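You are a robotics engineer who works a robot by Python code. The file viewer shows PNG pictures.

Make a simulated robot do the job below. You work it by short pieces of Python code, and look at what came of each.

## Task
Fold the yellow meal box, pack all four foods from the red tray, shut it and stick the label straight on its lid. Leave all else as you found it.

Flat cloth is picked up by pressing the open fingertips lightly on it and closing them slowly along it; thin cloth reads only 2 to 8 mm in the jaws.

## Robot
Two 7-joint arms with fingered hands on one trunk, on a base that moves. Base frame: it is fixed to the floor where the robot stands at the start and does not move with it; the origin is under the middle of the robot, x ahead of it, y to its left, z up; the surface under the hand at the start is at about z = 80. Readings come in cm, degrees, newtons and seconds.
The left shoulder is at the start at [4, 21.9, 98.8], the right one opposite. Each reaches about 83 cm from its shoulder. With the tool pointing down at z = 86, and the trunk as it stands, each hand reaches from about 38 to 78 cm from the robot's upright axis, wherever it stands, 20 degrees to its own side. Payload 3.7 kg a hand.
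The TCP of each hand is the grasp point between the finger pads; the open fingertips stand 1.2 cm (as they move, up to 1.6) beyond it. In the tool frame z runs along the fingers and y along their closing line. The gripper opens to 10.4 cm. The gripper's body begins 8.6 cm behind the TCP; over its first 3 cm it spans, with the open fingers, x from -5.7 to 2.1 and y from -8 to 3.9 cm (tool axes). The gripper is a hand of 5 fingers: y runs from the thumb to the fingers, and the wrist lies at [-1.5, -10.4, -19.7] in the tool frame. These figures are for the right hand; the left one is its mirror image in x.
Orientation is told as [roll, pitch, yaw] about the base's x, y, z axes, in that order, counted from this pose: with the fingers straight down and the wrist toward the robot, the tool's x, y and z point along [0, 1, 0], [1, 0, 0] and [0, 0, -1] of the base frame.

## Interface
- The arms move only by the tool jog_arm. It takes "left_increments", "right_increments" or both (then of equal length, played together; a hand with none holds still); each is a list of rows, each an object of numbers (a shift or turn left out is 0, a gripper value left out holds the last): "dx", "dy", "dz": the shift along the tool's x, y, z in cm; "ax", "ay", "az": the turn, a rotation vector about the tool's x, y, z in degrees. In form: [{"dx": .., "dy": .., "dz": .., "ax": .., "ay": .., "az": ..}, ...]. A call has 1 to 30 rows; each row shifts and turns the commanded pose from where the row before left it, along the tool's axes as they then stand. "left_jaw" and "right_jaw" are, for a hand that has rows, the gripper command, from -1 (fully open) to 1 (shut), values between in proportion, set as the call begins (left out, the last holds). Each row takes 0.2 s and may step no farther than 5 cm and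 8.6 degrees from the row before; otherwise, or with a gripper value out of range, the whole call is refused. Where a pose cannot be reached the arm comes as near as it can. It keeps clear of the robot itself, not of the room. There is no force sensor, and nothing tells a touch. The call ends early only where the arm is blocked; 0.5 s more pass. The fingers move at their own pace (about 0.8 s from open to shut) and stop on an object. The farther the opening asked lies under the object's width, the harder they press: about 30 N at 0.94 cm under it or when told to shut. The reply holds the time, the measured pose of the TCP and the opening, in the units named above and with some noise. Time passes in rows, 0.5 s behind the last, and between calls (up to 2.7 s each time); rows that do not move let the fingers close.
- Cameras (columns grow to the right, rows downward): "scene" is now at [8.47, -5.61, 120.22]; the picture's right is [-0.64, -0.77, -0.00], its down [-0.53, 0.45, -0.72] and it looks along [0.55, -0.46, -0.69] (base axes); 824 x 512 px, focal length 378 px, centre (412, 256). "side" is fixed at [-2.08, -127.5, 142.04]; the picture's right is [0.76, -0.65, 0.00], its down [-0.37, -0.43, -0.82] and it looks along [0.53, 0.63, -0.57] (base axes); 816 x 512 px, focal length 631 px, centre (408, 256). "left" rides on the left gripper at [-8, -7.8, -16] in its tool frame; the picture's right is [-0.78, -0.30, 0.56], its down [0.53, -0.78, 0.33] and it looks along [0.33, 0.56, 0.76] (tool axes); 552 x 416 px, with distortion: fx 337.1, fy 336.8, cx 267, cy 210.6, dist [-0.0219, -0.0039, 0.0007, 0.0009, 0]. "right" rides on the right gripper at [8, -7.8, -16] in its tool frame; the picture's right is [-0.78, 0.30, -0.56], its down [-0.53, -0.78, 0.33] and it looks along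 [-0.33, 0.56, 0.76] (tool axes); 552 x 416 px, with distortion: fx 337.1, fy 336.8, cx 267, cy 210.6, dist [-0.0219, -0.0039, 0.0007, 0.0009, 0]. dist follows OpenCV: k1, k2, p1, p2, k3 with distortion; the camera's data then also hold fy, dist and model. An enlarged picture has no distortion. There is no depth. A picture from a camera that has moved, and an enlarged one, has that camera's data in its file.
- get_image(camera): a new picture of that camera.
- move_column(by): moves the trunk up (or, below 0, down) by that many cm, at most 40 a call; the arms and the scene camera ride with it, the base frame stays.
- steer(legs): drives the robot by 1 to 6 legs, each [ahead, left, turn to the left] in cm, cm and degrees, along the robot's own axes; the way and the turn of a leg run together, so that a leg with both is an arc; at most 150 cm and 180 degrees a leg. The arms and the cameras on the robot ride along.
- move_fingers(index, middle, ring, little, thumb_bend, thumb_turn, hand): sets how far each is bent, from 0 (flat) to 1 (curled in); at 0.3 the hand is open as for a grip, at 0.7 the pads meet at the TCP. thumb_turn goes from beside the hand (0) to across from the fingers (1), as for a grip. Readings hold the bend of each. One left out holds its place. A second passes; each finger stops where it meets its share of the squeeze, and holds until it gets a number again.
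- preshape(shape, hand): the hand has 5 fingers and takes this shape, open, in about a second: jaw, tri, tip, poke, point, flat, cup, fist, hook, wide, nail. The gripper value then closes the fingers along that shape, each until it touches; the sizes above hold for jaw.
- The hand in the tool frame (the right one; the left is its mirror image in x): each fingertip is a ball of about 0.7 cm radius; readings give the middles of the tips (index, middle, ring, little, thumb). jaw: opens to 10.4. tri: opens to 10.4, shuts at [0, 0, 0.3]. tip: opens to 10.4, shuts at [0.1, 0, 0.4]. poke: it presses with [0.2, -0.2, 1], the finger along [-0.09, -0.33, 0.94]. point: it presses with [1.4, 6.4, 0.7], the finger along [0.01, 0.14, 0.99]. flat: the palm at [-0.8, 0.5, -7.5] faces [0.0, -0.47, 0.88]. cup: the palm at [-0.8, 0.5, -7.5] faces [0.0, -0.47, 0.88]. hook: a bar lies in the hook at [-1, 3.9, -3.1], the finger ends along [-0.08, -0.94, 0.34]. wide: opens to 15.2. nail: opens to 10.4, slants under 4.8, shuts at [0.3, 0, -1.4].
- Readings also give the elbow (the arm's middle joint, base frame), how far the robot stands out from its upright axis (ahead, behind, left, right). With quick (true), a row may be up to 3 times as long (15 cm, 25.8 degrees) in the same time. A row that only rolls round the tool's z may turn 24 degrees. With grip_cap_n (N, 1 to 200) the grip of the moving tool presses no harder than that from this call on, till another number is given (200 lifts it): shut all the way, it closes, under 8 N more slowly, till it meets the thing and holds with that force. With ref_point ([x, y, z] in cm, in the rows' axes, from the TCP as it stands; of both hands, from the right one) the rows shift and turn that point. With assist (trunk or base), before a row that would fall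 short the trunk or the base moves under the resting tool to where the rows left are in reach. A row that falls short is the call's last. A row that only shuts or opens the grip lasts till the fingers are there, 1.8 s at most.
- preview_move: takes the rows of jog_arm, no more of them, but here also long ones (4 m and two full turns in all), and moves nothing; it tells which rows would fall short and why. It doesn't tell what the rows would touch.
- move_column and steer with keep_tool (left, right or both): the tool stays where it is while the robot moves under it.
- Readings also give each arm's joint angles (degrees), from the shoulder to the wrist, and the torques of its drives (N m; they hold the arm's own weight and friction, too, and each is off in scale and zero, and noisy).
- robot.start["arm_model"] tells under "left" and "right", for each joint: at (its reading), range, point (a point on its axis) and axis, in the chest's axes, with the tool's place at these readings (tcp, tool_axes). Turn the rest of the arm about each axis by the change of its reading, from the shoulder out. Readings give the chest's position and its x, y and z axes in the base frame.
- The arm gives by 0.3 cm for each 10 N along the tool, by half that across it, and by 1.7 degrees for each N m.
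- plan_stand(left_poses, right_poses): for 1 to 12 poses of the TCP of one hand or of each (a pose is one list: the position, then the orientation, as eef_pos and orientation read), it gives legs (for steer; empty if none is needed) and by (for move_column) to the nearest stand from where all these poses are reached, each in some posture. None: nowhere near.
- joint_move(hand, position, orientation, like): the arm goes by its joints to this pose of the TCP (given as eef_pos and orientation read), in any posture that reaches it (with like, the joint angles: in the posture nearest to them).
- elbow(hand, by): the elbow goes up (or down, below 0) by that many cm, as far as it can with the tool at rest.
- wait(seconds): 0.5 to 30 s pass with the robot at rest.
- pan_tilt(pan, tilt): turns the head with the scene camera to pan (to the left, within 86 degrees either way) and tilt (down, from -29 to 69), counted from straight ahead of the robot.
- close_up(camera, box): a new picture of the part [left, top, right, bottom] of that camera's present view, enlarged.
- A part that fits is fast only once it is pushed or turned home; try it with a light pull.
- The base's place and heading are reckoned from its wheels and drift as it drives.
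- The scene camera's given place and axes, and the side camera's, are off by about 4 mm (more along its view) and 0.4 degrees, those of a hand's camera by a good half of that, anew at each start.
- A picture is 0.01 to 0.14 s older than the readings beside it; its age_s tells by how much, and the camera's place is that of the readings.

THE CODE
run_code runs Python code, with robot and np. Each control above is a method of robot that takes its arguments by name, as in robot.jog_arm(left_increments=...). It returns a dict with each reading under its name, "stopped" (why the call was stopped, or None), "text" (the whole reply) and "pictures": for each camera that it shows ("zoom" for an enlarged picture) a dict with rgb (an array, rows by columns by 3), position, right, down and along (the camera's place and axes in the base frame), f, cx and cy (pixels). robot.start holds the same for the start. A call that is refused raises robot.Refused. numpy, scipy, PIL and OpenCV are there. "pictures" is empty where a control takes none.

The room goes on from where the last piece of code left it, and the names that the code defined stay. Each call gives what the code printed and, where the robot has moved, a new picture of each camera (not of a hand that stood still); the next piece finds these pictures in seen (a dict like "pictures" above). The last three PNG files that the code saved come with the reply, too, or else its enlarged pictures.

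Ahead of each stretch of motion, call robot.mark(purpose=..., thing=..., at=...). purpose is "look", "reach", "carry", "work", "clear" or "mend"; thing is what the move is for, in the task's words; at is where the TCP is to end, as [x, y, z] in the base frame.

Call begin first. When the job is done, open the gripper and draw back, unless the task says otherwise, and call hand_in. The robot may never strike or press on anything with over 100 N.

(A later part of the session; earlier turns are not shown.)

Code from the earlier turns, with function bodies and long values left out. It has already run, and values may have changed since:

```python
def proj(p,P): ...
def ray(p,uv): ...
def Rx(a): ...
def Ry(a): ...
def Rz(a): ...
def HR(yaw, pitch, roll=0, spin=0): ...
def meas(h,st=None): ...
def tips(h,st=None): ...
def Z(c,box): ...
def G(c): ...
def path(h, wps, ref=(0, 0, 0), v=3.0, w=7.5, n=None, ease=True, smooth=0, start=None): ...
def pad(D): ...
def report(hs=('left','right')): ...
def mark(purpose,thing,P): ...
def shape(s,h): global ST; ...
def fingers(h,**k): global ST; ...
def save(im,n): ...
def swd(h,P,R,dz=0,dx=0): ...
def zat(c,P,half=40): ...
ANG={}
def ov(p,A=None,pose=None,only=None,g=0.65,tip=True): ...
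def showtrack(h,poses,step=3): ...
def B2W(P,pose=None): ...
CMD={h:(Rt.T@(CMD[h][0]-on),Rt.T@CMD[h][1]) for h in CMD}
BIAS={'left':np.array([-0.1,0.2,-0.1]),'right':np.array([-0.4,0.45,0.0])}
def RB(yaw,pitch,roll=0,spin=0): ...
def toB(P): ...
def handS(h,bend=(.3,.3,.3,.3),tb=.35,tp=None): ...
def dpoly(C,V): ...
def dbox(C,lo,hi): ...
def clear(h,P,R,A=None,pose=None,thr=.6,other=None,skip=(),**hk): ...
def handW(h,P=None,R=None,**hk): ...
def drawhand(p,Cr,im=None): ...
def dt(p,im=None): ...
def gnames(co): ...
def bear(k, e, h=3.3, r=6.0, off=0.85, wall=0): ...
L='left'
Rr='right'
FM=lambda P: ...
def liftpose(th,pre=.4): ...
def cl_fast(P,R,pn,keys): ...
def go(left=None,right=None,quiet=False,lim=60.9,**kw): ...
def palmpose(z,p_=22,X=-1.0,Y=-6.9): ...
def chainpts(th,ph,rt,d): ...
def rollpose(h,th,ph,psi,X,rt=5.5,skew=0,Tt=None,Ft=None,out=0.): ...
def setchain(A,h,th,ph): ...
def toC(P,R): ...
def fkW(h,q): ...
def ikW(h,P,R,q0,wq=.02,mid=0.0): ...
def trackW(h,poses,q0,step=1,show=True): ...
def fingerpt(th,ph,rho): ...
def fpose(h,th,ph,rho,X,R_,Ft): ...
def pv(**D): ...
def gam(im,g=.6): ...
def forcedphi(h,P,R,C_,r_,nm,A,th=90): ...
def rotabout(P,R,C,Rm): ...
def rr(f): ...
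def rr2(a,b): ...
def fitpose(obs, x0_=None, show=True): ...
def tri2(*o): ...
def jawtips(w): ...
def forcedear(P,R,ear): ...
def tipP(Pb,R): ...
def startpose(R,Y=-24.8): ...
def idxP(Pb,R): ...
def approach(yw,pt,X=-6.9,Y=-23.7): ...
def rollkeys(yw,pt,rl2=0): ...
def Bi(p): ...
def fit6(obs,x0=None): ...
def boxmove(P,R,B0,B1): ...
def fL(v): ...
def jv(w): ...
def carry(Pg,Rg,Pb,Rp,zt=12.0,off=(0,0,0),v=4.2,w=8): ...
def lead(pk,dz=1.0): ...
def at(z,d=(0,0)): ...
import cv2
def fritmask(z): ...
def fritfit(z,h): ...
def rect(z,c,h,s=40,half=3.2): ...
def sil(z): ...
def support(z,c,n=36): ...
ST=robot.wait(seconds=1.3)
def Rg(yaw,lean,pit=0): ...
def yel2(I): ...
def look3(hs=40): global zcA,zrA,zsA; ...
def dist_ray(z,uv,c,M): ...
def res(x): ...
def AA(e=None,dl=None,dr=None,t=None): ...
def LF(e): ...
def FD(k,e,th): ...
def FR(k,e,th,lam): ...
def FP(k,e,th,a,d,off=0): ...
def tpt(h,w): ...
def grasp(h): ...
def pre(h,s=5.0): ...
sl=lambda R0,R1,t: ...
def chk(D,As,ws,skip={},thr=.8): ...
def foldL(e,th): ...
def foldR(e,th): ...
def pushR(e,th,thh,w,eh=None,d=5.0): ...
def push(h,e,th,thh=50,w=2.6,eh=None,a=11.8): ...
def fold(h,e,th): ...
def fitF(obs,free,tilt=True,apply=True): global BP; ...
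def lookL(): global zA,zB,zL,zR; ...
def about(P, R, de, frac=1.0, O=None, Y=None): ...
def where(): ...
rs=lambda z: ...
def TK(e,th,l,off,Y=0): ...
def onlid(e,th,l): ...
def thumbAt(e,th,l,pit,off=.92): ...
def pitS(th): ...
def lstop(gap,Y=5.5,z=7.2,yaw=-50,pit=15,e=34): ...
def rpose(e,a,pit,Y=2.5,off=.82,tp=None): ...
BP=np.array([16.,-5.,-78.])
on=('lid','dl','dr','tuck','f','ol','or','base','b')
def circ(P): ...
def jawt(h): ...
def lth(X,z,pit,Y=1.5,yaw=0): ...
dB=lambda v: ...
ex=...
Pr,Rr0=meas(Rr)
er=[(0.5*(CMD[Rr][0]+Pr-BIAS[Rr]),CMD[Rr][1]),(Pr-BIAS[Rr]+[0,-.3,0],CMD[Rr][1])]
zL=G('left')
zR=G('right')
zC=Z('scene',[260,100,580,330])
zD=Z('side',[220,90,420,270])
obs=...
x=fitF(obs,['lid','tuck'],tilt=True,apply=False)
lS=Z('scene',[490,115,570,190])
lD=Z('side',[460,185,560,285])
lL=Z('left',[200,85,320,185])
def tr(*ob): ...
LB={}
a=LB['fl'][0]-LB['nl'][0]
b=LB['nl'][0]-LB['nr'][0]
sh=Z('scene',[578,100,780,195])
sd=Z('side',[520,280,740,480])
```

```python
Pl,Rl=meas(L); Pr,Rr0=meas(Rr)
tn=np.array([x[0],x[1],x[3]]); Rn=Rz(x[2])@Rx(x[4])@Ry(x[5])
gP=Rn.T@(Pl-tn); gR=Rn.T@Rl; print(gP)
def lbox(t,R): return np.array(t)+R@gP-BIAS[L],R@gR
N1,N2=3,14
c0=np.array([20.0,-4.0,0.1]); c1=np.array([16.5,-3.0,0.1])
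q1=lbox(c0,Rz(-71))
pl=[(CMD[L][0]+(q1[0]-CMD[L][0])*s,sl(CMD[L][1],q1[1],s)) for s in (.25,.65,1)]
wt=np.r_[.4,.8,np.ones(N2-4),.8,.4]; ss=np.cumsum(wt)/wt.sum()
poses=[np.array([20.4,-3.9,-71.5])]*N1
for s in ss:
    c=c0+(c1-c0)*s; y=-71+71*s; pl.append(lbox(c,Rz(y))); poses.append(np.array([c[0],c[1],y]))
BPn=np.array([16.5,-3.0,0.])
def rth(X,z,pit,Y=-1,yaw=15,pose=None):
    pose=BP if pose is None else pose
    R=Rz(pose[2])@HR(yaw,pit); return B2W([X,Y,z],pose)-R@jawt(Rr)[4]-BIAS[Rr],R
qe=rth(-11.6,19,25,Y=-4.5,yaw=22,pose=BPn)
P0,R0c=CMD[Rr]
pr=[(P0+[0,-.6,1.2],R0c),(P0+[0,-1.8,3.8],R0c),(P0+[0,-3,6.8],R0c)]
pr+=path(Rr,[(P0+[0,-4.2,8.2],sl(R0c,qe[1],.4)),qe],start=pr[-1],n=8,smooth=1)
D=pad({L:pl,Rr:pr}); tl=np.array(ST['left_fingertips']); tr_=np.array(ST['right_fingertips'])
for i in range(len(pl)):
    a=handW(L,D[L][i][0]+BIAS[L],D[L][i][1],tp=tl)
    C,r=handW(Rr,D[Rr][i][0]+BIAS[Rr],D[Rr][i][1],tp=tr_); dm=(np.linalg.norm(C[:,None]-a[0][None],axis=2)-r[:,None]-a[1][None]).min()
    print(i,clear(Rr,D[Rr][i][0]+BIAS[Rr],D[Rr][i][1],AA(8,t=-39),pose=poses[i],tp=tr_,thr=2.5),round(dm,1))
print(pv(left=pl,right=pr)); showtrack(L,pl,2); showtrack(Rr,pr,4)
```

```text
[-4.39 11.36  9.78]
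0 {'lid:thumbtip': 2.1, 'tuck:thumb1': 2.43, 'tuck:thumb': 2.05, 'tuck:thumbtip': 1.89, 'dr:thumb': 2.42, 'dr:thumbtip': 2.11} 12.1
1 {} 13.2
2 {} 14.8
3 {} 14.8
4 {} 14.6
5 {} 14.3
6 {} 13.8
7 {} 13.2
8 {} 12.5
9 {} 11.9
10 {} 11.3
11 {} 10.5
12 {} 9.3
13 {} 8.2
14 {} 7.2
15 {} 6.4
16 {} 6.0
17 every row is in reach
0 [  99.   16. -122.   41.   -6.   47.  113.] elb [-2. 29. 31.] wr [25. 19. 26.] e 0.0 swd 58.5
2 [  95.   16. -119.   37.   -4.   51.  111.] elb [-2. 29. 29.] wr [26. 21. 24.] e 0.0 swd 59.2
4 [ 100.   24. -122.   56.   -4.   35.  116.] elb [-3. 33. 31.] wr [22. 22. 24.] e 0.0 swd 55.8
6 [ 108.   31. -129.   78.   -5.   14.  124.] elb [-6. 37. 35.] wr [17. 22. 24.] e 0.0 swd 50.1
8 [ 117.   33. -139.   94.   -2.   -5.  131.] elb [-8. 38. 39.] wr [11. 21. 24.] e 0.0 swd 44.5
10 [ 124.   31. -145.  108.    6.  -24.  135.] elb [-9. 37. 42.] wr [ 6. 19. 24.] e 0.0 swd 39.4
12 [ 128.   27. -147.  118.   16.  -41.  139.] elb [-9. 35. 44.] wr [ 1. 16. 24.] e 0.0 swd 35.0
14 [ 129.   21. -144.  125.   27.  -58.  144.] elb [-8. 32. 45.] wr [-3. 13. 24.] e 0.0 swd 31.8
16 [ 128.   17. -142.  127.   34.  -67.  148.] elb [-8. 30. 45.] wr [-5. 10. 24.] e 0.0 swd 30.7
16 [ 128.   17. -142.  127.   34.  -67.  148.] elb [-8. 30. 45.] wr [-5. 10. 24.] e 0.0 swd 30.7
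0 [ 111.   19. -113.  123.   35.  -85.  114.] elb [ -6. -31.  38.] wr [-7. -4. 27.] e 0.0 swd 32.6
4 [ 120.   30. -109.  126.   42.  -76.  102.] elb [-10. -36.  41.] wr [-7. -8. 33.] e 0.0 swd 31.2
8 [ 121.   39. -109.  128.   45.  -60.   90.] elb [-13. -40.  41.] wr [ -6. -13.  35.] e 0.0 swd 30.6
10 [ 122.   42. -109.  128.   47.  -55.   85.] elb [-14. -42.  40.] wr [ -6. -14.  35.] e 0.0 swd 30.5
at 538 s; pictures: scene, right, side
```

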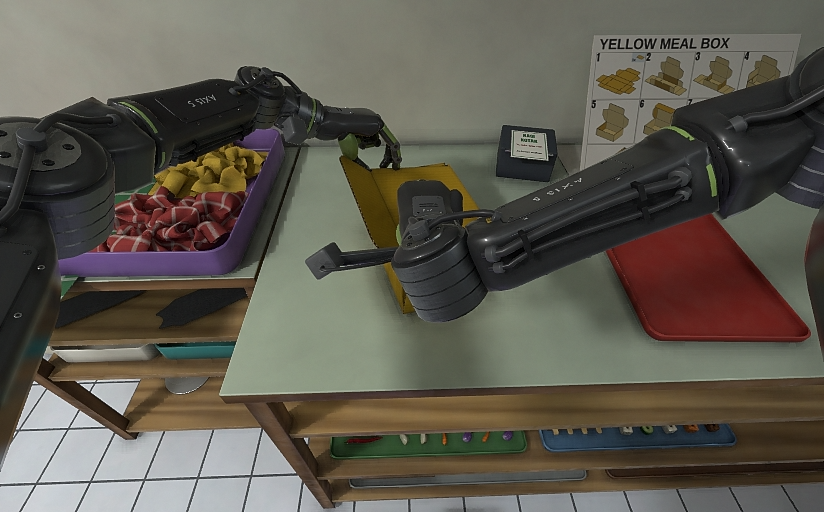

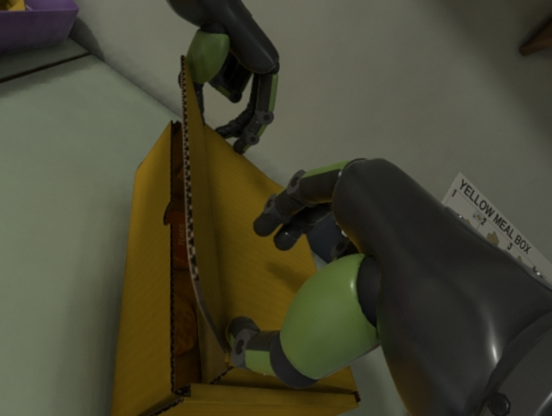

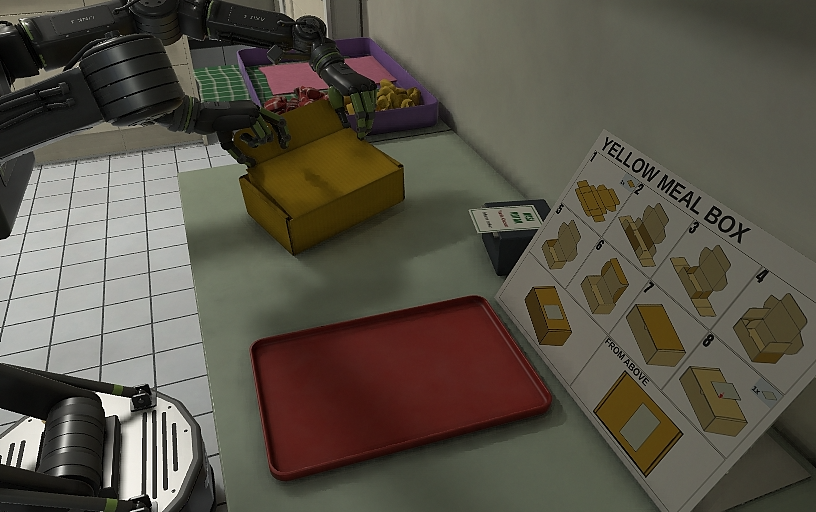

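```python
mark('mend','yellow meal box',pl[-1][0])
go(left=pl,right=pr)
BP=BPn.copy()
zL=G('left'); zR=G('right'); zC=Z('scene',[260,100,580,330]); zD=Z('side',[200,110,400,280])
save(ov(zC,AA(7,t=-35),only=on),'b.png'); save(ov(zD,AA(7,t=-35),only=on),'c.png'); save(np.hstack([ov(zL,AA(7,t=-35),only=on[:5]),ov(zR,AA(7,t=-35),only=on[:5])]),'a.png')
print(ST['left_bend'],ST['right_bend'])
```

```text
left tcp [12.1   8.26 10.39] err [-0.11  0.    0.51] [-0.8 -1.2 -0.6] w 1.98 q [113.6, 31.1, -125.2, 128.6, 28.7, -77.2, 131.0] elb [-7. 37. 38.]
    tips [[14.25, 7.59, 11.14], [12.57, 9.38, 10.35], [8.66, 11.64, 15.49], [8.28, 12.82, 15.7], [11.02, 7.72, 9.72]] tq [9.28, -0.73, 3.17, -0.22, 0.72, -0.64, -0.31]
right tcp [ 9.93 -5.75 21.69] err [-0.18 -0.06  0.05] [ 0.2  0.1 -0.1] w 5.65 q [121.7, 41.2, -109.3, 128.1, 45.9, -55.4, 85.8] elb [-13. -41.  41.]
    tips [[12.56, -3.72, 22.81], [13.29, -5.31, 22.79], [8.03, -9.15, 26.38], [8.21, -10.39, 26.89], [6.97, -6.92, 19.93]] tq [16.98, -2.27, 4.95, -1.93, -1.1, 0.1, -0.01]
[0.59, 0.71, 1.0, 1.0, 0.63, 1.0] [0.49, 0.49, 0.95, 0.96, 0.46, 0.99]
at 545 s; pictures: scene, right, left, side, b.png, c.png, a.png
```

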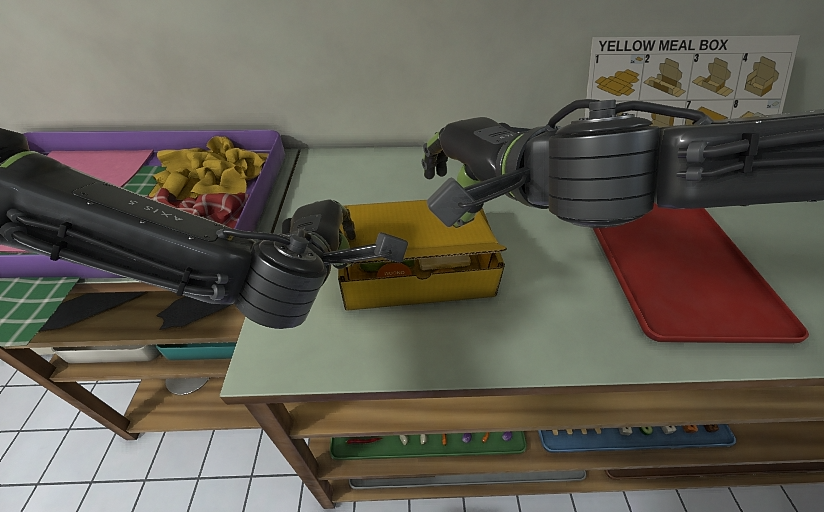

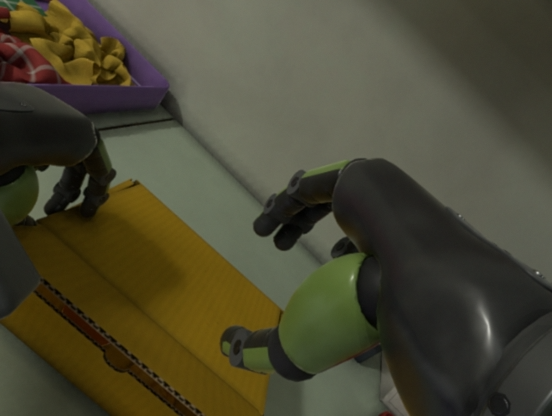

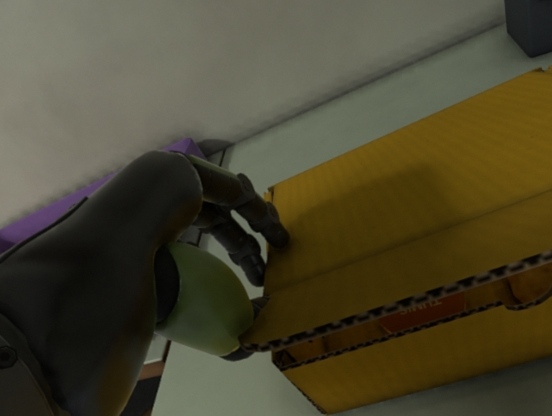

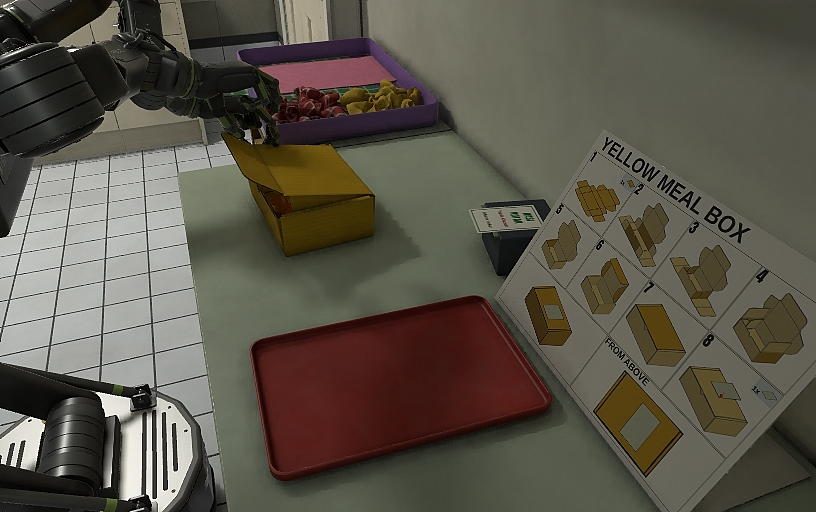

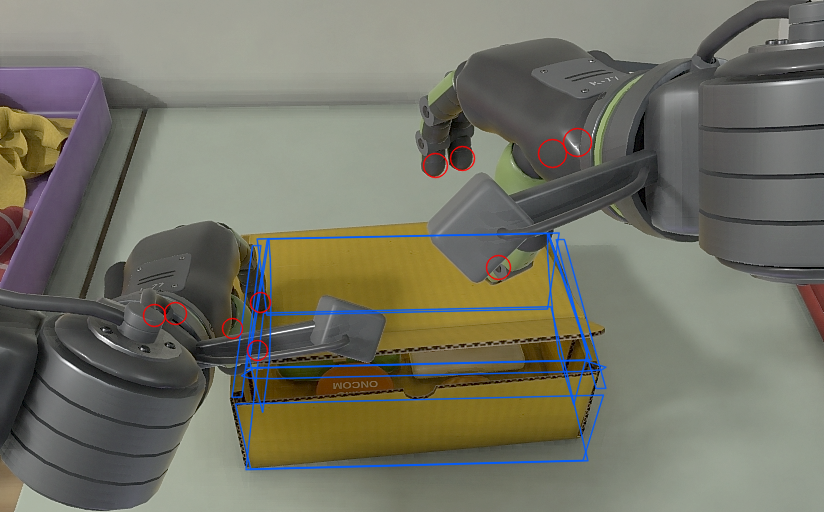

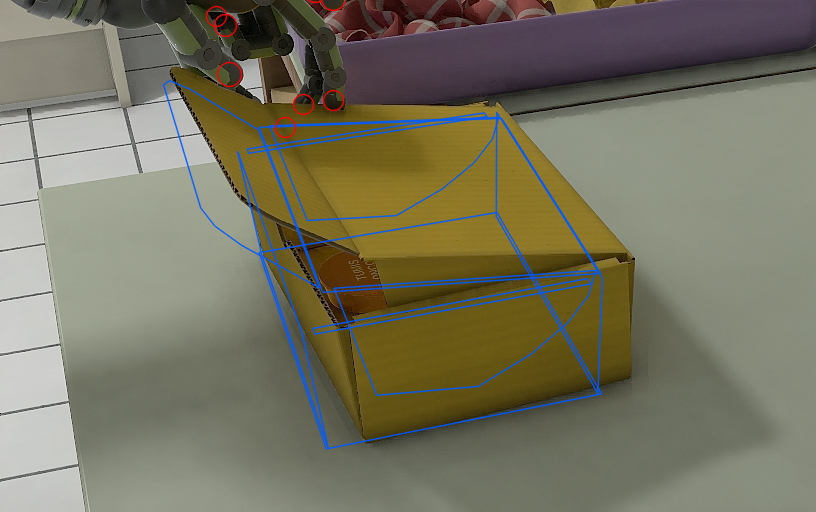

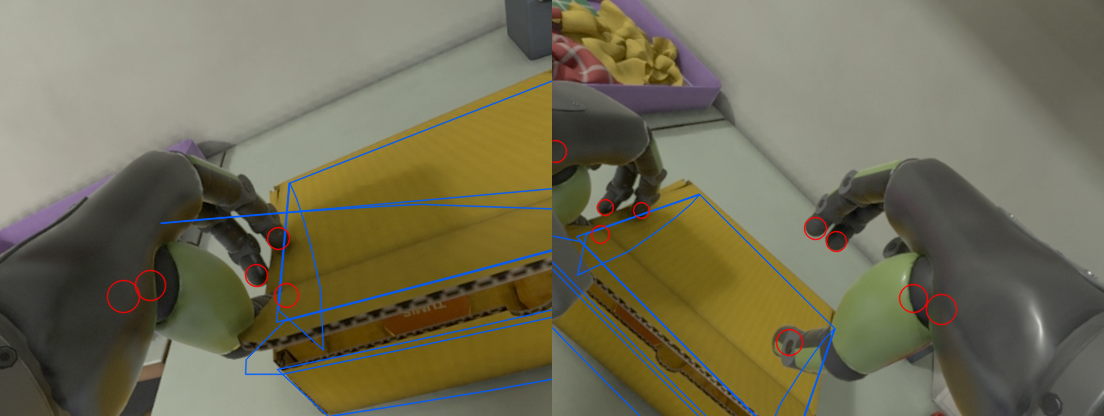

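```python
ANG['tuck']=-28; ANG['lid']=83
obs=[(zD,(365,441),'box',(-8.33,-12.45,0)),(zD,(631,378),'box',(8.33,-12.45,0)),(zD,(632,259),'sr',2),(zD,(361,257),'lid',1),(zD,(266,104),'lid',2),(zD,(205,143),'tuck',(3,4)),
(zC,(247,467),'box',(-8.3,12.35,0)),(zC,(579,438),'box',(-8.3,-12.35,0)),(zC,(280,362),'tuck',(3,4)),(zC,(540,335),'tuck',(3,4)),(zL,(400,311),'tuck',(3,4)),(zL,(272,362),'f',2),(zC,(234,403),'f',2)]
x=fitF(obs,['lid','tuck'],tilt=True,apply=True)
tn=np.array([x[0],x[1],x[3]]); Rn=Rz(x[2])@Rx(x[4])@Ry(x[5])
print(((tips(L)-tn)@Rn).round(2), ST['left_fingertips'])
z1=Z('right',[0,140,160,260]); z2=Z('left',[200,200,340,380]); z3=Z('side',[240,120,300,165])
save(gam(z1['rgb'],.5),'a.png'); save(gam(z2['rgb'],.5),'b.png'); save(gam(z3['rgb'],.5),'c.png')
```

```text
pose [17.78 -2.21  4.57  0.06 -0.43  0.37] {'lid': 82.5, 'tuck': -23.5} res [0.08 0.1  0.29 0.11 0.   0.15 0.2  0.05 0.04 0.31 0.14 0.16 0.24]
[[-2.81  9.96 11.14]
 [-4.34 11.89 10.36]
 [-8.08 14.42 15.49]
 [-8.37 15.62 15.71]
 [-6.01 10.36  9.71]] [[-1.03, 2.12, 0.33], [1.05, 0.61, 0.06], [2.56, -0.51, -6.51], [3.7, -0.56, -7.04], [-0.28, -1.33, 0.23]]
at 548 s; pictures: a.png, b.png, c.png
```

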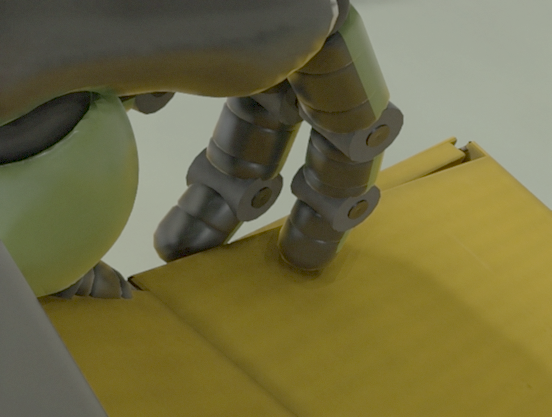

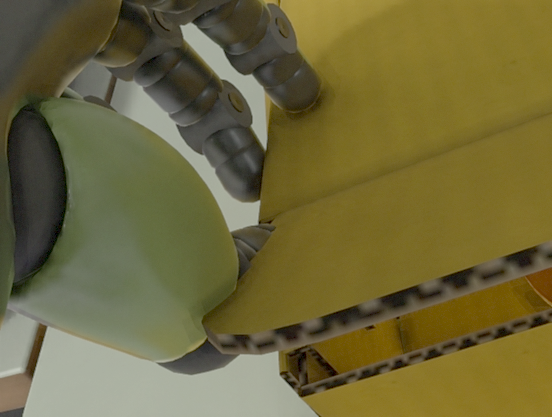

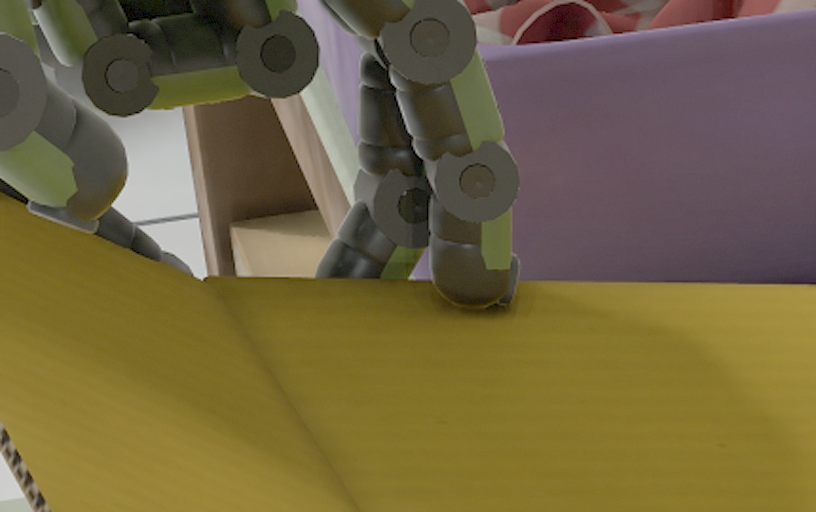

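```python
BIAS[Rr]=np.array([-.18,-.03,.05])
def rtk(e,th,l,pit,Y,yaw,off=.85):
    R=RB(yaw,pit); return TK(e,th,l,off,Y)-R@jawt(Rr)[4]-BIAS[Rr],R
e0=180-ANG['b']-ANG['lid']; q=rtk(e0,ANG['tuck'],5.8,25,-4.5,18,off=.95)
print(toB(TK(e0,ANG['tuck'],5.8,.95,-4.5)),q[0]-CMD[Rr][0])
pr=path(Rr,[q],v=2)
a=handW(L); C,r=handW(Rr,q[0],q[1],tp=jawt(Rr)); print((np.linalg.norm(C[:,None]-a[0][None],axis=2)-r[:,None]-a[1][None]).min(),clear(Rr,q[0]+BIAS[Rr],q[1],ANG,tp=jawt(Rr),thr=1))
mark('reach','tuck of the lid',q[0])
shape('jaw',Rr)
go(right=pr)
mark('clear','lid of the yellow meal box',meas(L)[0])
fingers(L,index=.32,middle=.32,thumb_bend=.55)
report([L])
z1=Z('right',[0,100,276,300]); z2=G('left')
save(gam(z1['rgb'],.5),'a.png'); save(gam(z2['rgb'],.5),'b.png')
```

```text
[-10.96  -4.5   15.37] [ 2.22  0.22 -3.6 ]
3.107354282022741 {'tuck:thumb': 0.6, 'tuck:thumbtip': 0.25}
right [0.31, 0.31, 0.37, 0.41, 0.33, 0.98] [[0.61, 5.82, 0.3], [-1.06, 5.82, 0.4], [-2.76, 5.16, 0.26], [-4.42, 4.77, -1.53], [0.03, -5.91, 0.2]]
right tcp [12.2  -5.61 18.03] err [-0.14 -0.13 -0.01] [ 0.3  0.1 -0.1] w 10.08 q [114.8, 40.2, -110.6, 124.4, 38.4, -52.9, 86.5] elb [-12. -41.  38.]
    tips [[16.96, -2.99, 20.22], [17.64, -4.52, 20.12], [18.29, -6.16, 20.56], [17.66, -7.86, 21.87], [7.31, -7.58, 15.35]] tq [18.46, -2.25, 4.8, -0.75, -0.95, 0.0, -0.02]
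left [0.33, 0.32, 1.0, 1.0, 0.52, 0.98] [[-1.16, 5.32, 0.54], [0.7, 5.66, 0.16], [2.56, -0.51, -6.51], [3.7, -0.56, -7.04], [-0.48, -2.83, 0.37]]
left tcp [12.06  8.42  9.81] err [-0.15  0.16 -0.07] [0.2 0.  0. ] w 6.79 q [113.5, 30.2, -125.2, 128.1, 30.5, -77.7, 130.4] elb [-7. 36. 38.]
    tips [[17.25, 8.18, 11.53], [17.19, 10.1, 11.65], [8.7, 11.67, 15.04], [8.31, 12.84, 15.29], [9.69, 7.39, 8.51]] tq [11.46, -0.31, 5.64, -1.05, -0.99, -0.35, 0.21]
at 555 s; pictures: scene, right, left, side, a.png, b.png
```

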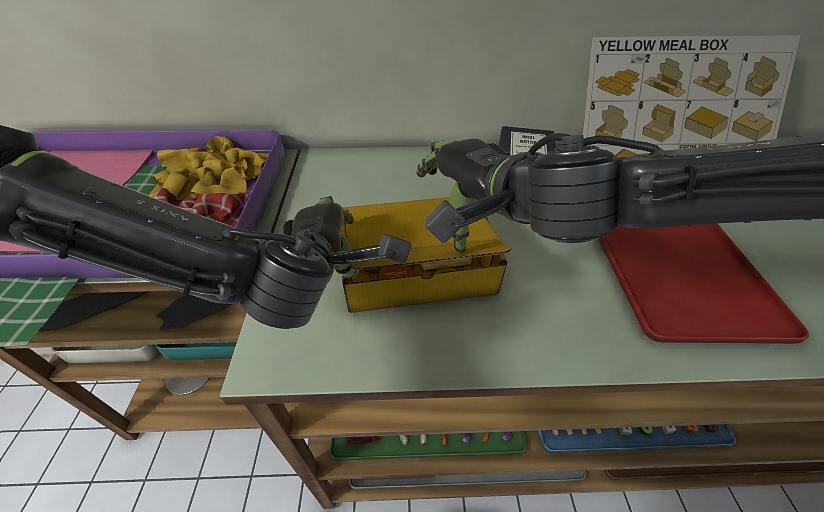

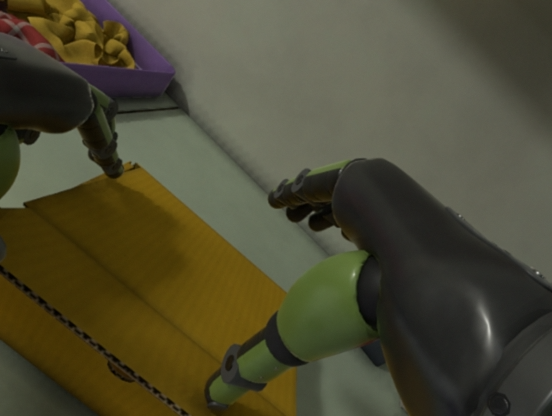

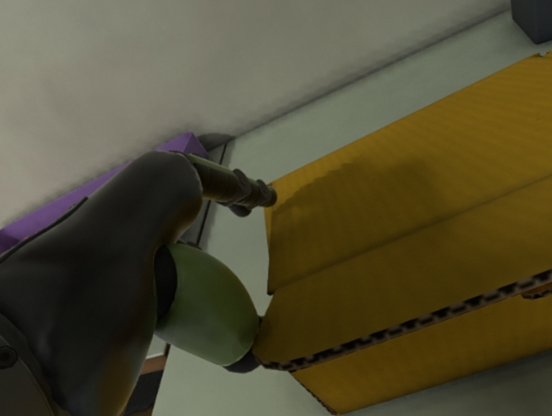

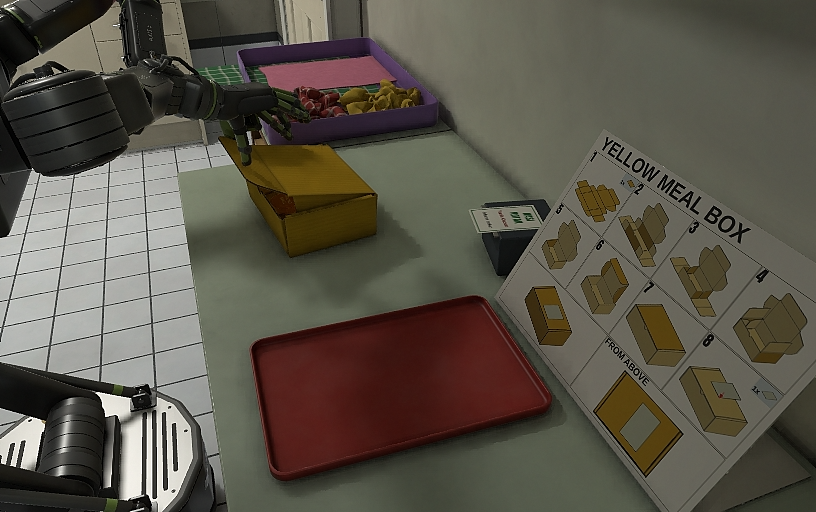

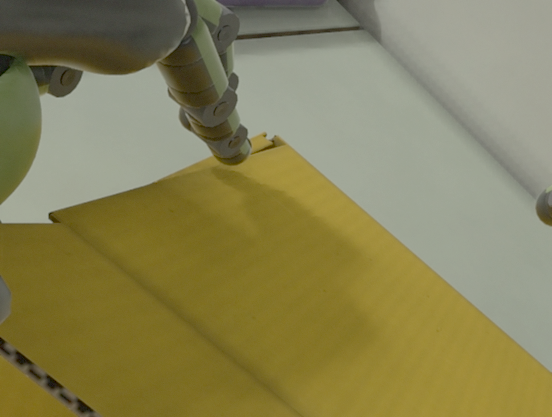

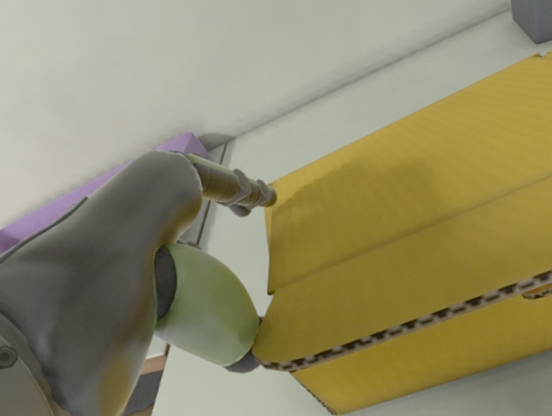

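```python
zC=Z('scene',[310,170,530,320]); zD=Z('side',[200,120,400,270]); z3=Z('scene',[320,235,380,295])
save(ov(zC,only=on),'a.png'); save(ov(zD,only=on),'b.png'); save(dt(z3,im=gam(z3['rgb'],.5)),'c.png')
```

```text
at 558 s; pictures: a.png, b.png, c.png
```

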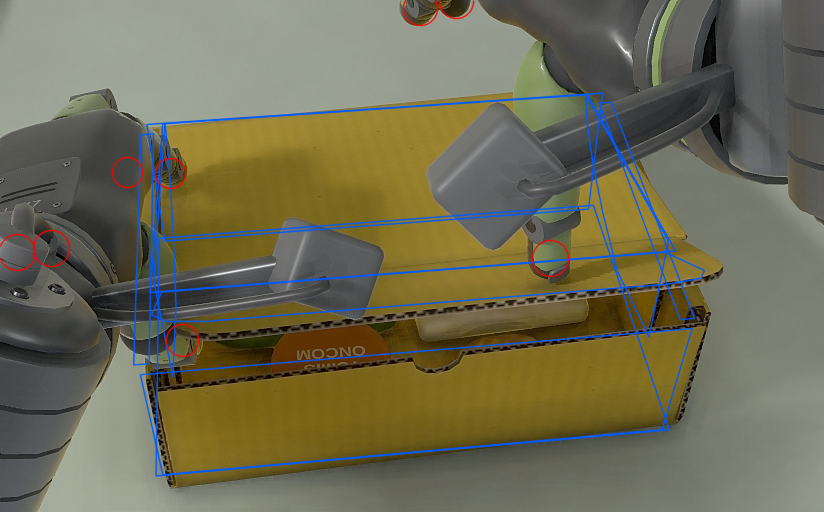

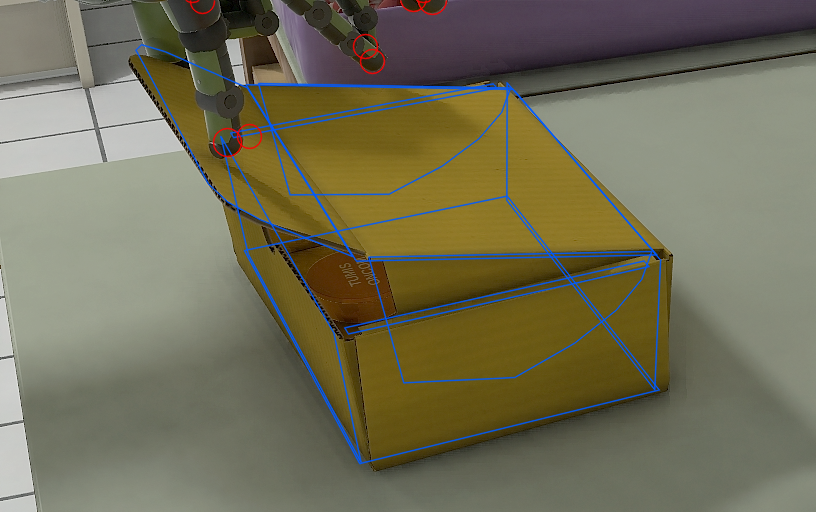

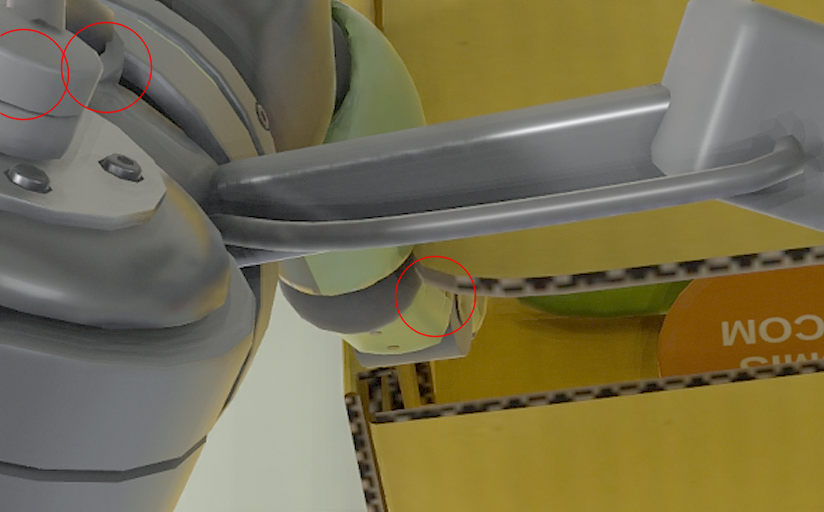

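```python
obs=[(zD,(373,471),'box',(-8.33,-12.45,0)),(zD,(668,389),'box',(8.33,-12.45,0)),(zD,(672,255),'sr',2),(zD,(370,259),'lid',1),(zD,(243,86),'lid',2),(zD,(178,128),'tuck',(3,4)),
(zC,(174,487),'box',(-8.3,12.35,0)),(zC,(679,423),'box',(-8.3,-12.35,0)),(zC,(240,338),'tuck',(3,4)),(zC,(640,288),'tuck',(3,4)),(zC,(687,236),'lid',1),(zC,(157,391),'f',2)]
x=fitF(obs,['lid','tuck'],tilt=False,apply=True)
BIAS[L]=np.array([-.15,.14,-.05]); BIAS[Rr]=np.array([-.16,-.08,0])
tl=np.array(ST['left_fingertips']); Pl,Rl=meas(L); print(np.array([toB(t) for t in tips(L)]).round(2),toB(tips(Rr)[4]))
def lstop2(gap,Y=5.5,z=7.0,yaw=-62,pit=14):
    R=RB(yaw,pit)
    for X in np.arange(14,8,-.02):
        P=B2W([X,Y,z])-R@tl[4]
        if clear(L,P,R,AA(5),tp=tl,thr=gap): break
    return P,R,X
PS,RS,X=lstop2(.05,Y=4.0,yaw=-62,pit=16); print(X,swd(L,PS,RS),clear(L,PS,RS,AA(36,t=100),tp=tl,thr=1.5))
P0,Rl=CMD[L]; dB=lambda v: Rz(BP[2])@np.array(v,float)
head=[(P0+dB([-.35,0,.6]),Rl),(P0+dB([-.7,.7,1.1]),Rl),(P0+dB([-.8,2.3,1.3]),Rl),(P0+dB([-.5,4.0,1.8]),Rl)]
for q in [CMD[L]]+head: print(toB(q[0]+BIAS[L]+q[1]@tl[4]).round(1),clear(L,q[0]+BIAS[L],q[1],ANG,tp=tl,thr=.5))
wl=[(B2W([2,17,14]),sl(Rl,RS,.25)),(B2W([9,12,14.5]),sl(Rl,RS,.65)),(PS+dB([1.6,1.2,4]),RS),(PS+dB([1.2,0,0])-BIAS[L],RS)]
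pl=path(L,wl,v=3,w=7.5,smooth=1,start=head[-1]); print(len(pl))
a=handW(Rr)
for q in pl:
    C,r=handW(L,q[0],q[1],tp=tl); print(clear(L,q[0]+BIAS[L],q[1],ANG,tp=tl,thr=1.2),round((np.linalg.norm(C[:,None]-a[0][None],axis=2)-r[:,None]-a[1][None]).min(),1),round(swd(L,*q),1))
```

```text
pose [17.85 -2.48  7.36  0.   -0.   -0.  ] {'lid': 81.6, 'tuck': -18.3} res [0.15 0.25 0.34 0.11 0.15 0.2  0.16 0.02 0.12 0.01 0.05 0.34]
[[ 0.77 10.64 11.53]
 [ 0.96 12.56 11.65]
 [-7.26 15.2  15.04]
 [-7.49 16.41 15.29]
 [-6.83 10.83  8.51]] [-11.17  -3.68  15.33]
10.060000000000084 55.47596116473955 {'b:thumb1': 0.21, 'b:thumb': 0.12, 'b:thumbtip': 0.62, 'lid:thumb1': 0.24, 'lid:thumb': 0.09, 'lid:thumbtip': 0.71}
[-6.8 10.8  8.5] {'lid:thumb1': 0.44, 'tuck:thenar': -0.03, 'tuck:thumb1': -0.53, 'dl:thumb': 0.44, 'dl:thumbtip': 0.22, 'ol:thumbtip': 0.28, 'il:thumbtip': 0.32}
[-7.2 10.8  9.1] {'tuck:thenar': 0.24, 'tuck:thumb1': -0.54, 'tuck:thumb': 0.27, 'dl:thumbtip': 0.5}
[-7.5 11.5  9.6] {'tuck:thumb1': 0.1, 'tuck:thumb': 0.4}
[-7.6 13.1  9.8] {}
[-7.3 14.8 10.3] {}
12
{} 5.9 29.5
{} 8.1 31.7
{} 10.3 34.5
{} 12.0 37.6
{} 13.2 40.8
{} 13.0 44.1
{} 12.4 47.3
{} 11.4 50.2
{} 10.2 53.3
{} 9.2 56.0
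{} 7.6 56.6
{'lid:thumb1': 1.17, 'lid:thumb': 1.17} 6.6 56.8
at 558 s; pictures: none, as the robot has not moved
```

```python
mark('clear','lid of the yellow meal box',head[-1][0])
go(left=head)
zC=Z('scene',[310,170,530,320]); zD=Z('side',[200,120,400,270])
save(ov(zC,only=on),'a.png'); save(ov(zD,only=on),'b.png'); print(ST['left_fingertips'])
```

```text
left tcp [11.03 12.36 11.82] err [-0.17  0.2   0.14] [0.2 0.  0.2] w 6.4 q [117.4, 39.5, -125.9, 133.4, 30.6, -75.8, 125.6] elb [-10.  40.  38.]
    tips [[16.04, 12.7, 13.4], [16.24, 14.44, 13.41], [7.66, 15.61, 17.05], [7.27, 16.78, 17.29], [8.74, 11.43, 10.55]] tq [10.69, -0.89, 5.14, -0.27, -0.98, -0.46, 0.16]
[[-0.57, 5.21, 0.53], [1.1, 5.71, 0.37], [2.56, -0.51, -6.51], [3.7, -0.56, -7.04], [-0.4, -2.73, 0.36]]
at 561 s; pictures: scene, left, side, a.png, b.png
```

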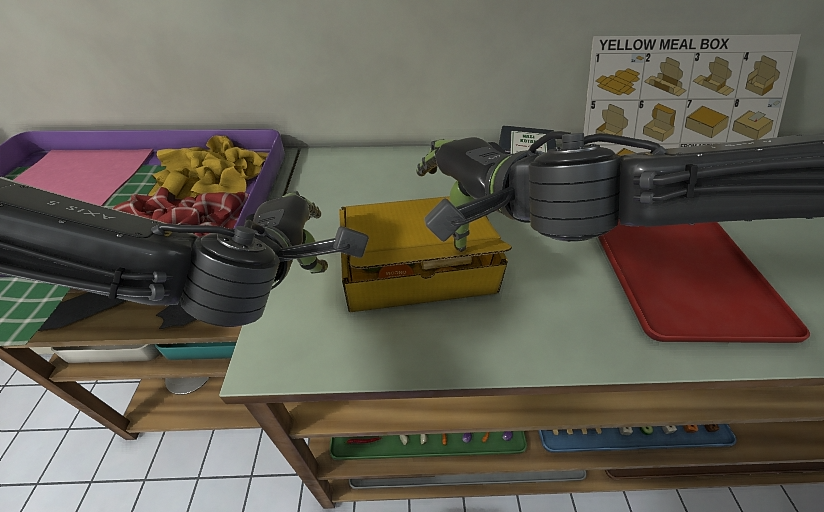

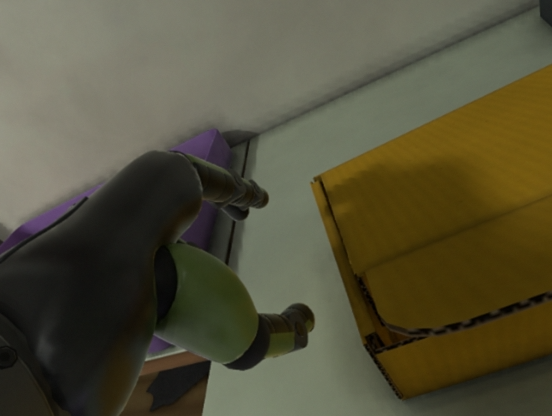

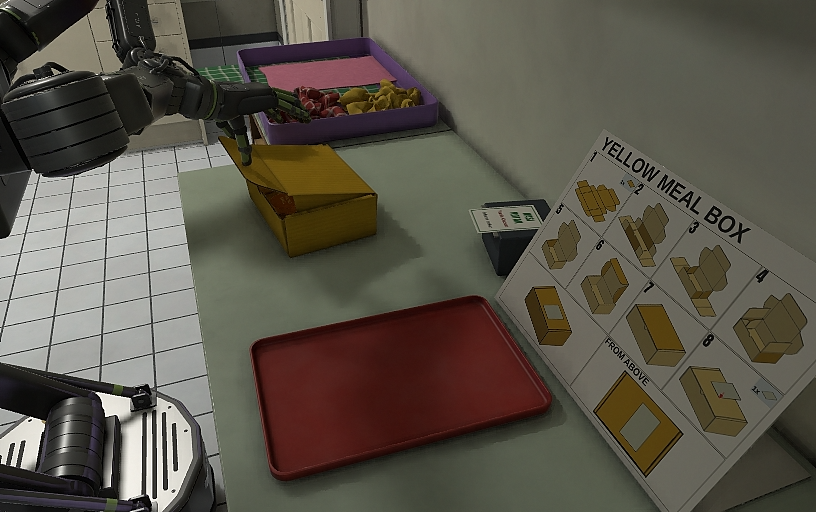

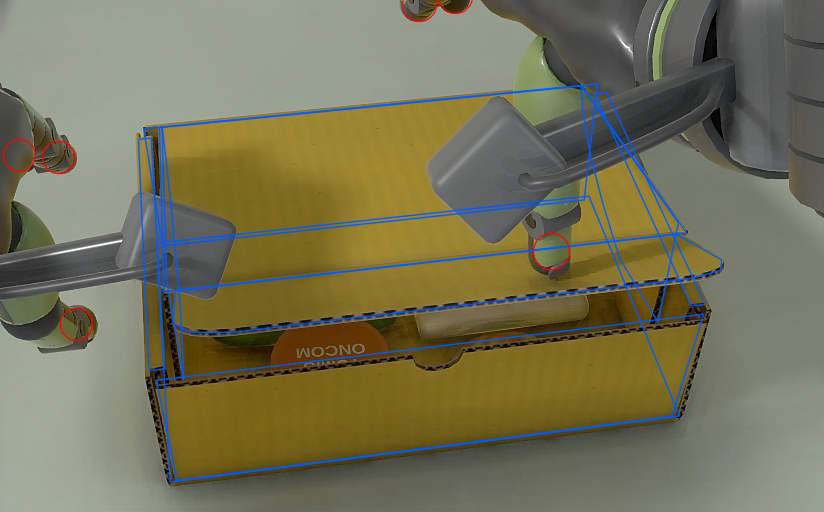

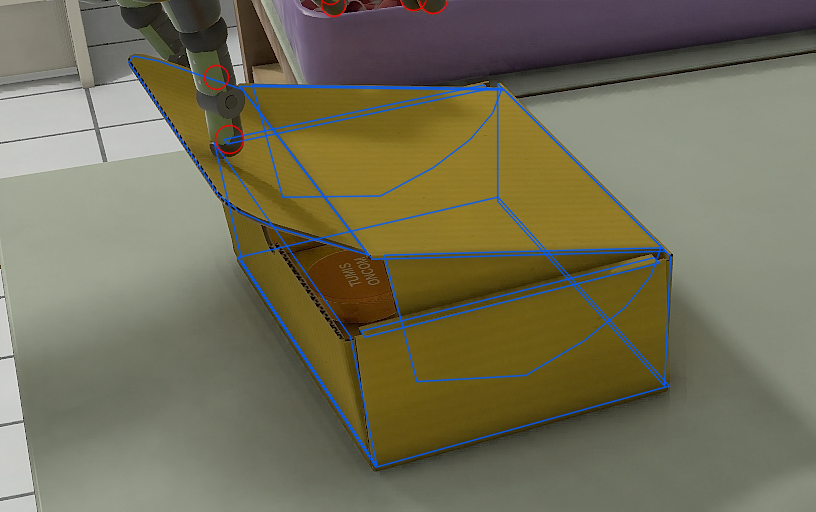

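```python
t=tips(Rr)[4]
zs=zat('side',t+[0,0,3.5],40); zr=Z('right',[180,240,400,416]); zl=G('left'); zc=zat('scene',t+[0,0,2],35)
def drawline(z,pts,im=None):
    im=gam(z['rgb'],.5).copy() if im is None else im
    for P in pts:
        uv=proj(z,np.array(P)); cv2.polylines(im,[np.round(uv).astype(np.int32)],False,(255,0,0),1,cv2.LINE_AA)
    return im
P,R=meas(Rr)
ax=[[t,t+[0,0,8]],[t,t-8*R[:,2]],[t-2*R[:,1],t+4*R[:,1]]]
save(dt(zs,im=drawline(zs,ax)),'a.png'); save(dt(zr,im=drawline(zr,ax)),'b.png'); print(ST['right_fingertips'],ST['right_bend'])
```

```text
[[0.61, 5.82, 0.3], [-1.06, 5.82, 0.4], [-2.82, 5.99, -0.01], [-4.29, 5.62, -1.92], [-0.04, -5.86, 0.09]] [0.31, 0.3, 0.3, 0.31, 0.08, 0.97]
at 565 s; pictures: a.png, b.png
```

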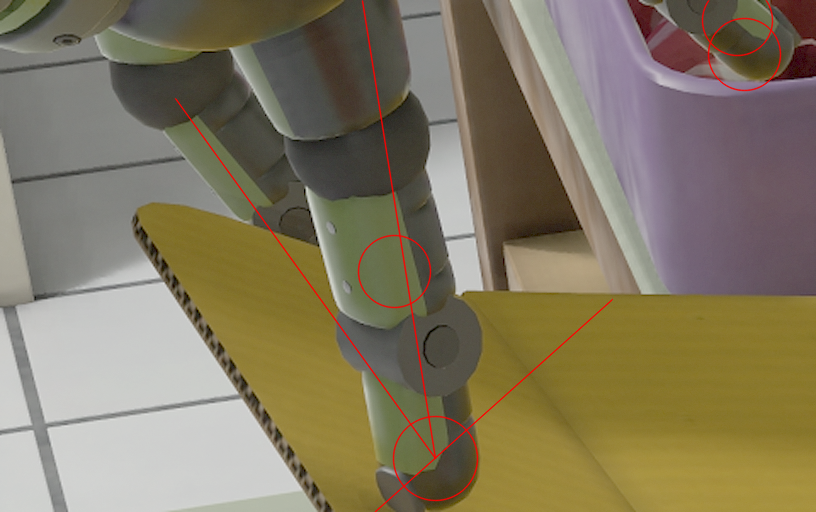

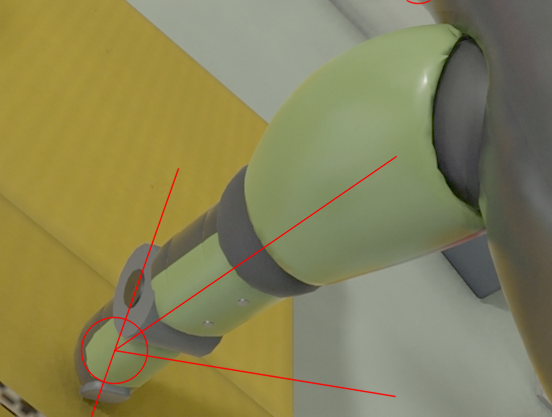

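```python
tl=np.array(ST['left_fingertips']); tR_=np.array(ST['right_fingertips'])
WE=np.array([-8.82,7.89])
def xz(P): return toB(P)[[0,2]]
def e_on(th):
    from scipy.optimize import brentq
    def f(e):
        c=xz(TK(e,th,0,0)); d=xz(TK(e,th,1,0))-c; n=np.array([d[1],-d[0]]); n=n if n[1]>0 else -n
        return min((c-WE)@n,(c-WE-[.28,0])@n)-.14
    return brentq(f,-4,24)
for th in (-18,-10,0,10,20,30,40,45,50,55): e=e_on(th); print(th,round(e,1),xz(TK(e,th,0,0)).round(2),xz(TK(e,th,7.25,.14)).round(2),xz(TK(e,th,6.3,.85)).round(2))
def rT(X,z,pit,Y=-3.5,yaw=14):
    R=RB(yaw,pit); return B2W([X,Y,z])-R@tR_[4]-BIAS[Rr],R
PS,RS,X=lstop2(.05,Y=-0.5,yaw=-60,pit=17); print(X,swd(L,PS,RS))
a=handW(L,PS,RS,tp=tl)
test=[(-13.2,9,28),(-12,5.6,36),(-13.3,3.2,38),(-10.2,8.5,39),(-8.2,9.0,39),(-8.2,9.0,25),(-8.2,14,10)]
for q in test:
    q=rT(*q); C,r=handW(Rr,q[0],q[1],tp=tR_); print(round((np.linalg.norm(C[:,None]-a[0][None],axis=2)-r[:,None]-a[1][None]).min(),1),round(swd(Rr,*q),1))
print(clear(L,PS,RS,AA(38,t=100),tp=tl,thr=2.5))
pp=path(Rr,[rT(*q) for q in test[:5]],v=2.5); print(pv(right=pp)); showtrack(Rr,pp,2)
```

```text
-18 -1.1 [-7.14  7.61] [-14.03   9.85] [-12.92  10.25]
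-10 -0.4 [-7.14  7.8 ] [-14.26   9.14] [-13.21   9.68]
0 0.4 [-7.14  8.02] [-14.39   8.21] [-13.43   8.91]
10 1.3 [-7.13  8.29] [-14.32   7.34] [-13.49   8.18]
20 2.4 [-7.12  8.58] [-14.08   6.51] [-13.39   7.48]
30 3.5 [-7.11  8.9 ] [-13.66   5.79] [-13.13   6.85]
40 4.9 [-7.08  9.28] [-13.09   5.23] [-12.72   6.36]
45 5.7 [-7.06  9.51] [-12.76   5.03] [-12.47   6.18]
50 6.7 [-7.03  9.77] [-12.4   4.9] [-12.2    6.07]
55 7.8 [-6.99 10.07] [-12.02   4.85] [-11.89   6.03]
10.120000000000083 56.23936830210383
5.1 29.2
7.0 29.6
9.3 29.0
4.4 30.1
3.7 31.9
3.0 34.9
1.9 39.6
{'b:thumb1': 0.18, 'b:thumb': 0.13, 'b:thumbtip': 0.68, 'lid:thumb1': 0.21, 'lid:thumb': 0.1, 'lid:thumbtip': 0.77, 'lid:cam': 2.38, 'tuck:cam': 2.27}
10 every row is in reach
0 [ 113.   41. -111.  126.   35.  -54.   88.] elb [-12. -41.  37.] wr [ -4. -14.  30.] e 0.0 swd 31.5
2 [ 105.   41. -113.  130.   21.  -59.   95.] elb [-11. -41.  34.] wr [ -6. -14.  25.] e 0.0 swd 29.5
4 [  92.   42. -115.  130.   -5.  -64.  103.] elb [-10. -42.  28.] wr [ -8. -14.  18.] e 0.0 swd 29.4
6 [  92.   43. -115.  130.   -7.  -64.  104.] elb [-10. -42.  28.] wr [ -8. -15.  18.] e 0.0 swd 29.3
8 [  97.   42. -112.  127.   -0.  -60.  102.] elb [-10. -42.  30.] wr [ -5. -14.  21.] e 0.0 swd 30.9
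9 [  97.   41. -112.  125.    1.  -58.  102.] elb [-10. -41.  30.] wr [ -4. -14.  22.] e 0.0 swd 31.9
at 568 s; pictures: scene, side
```

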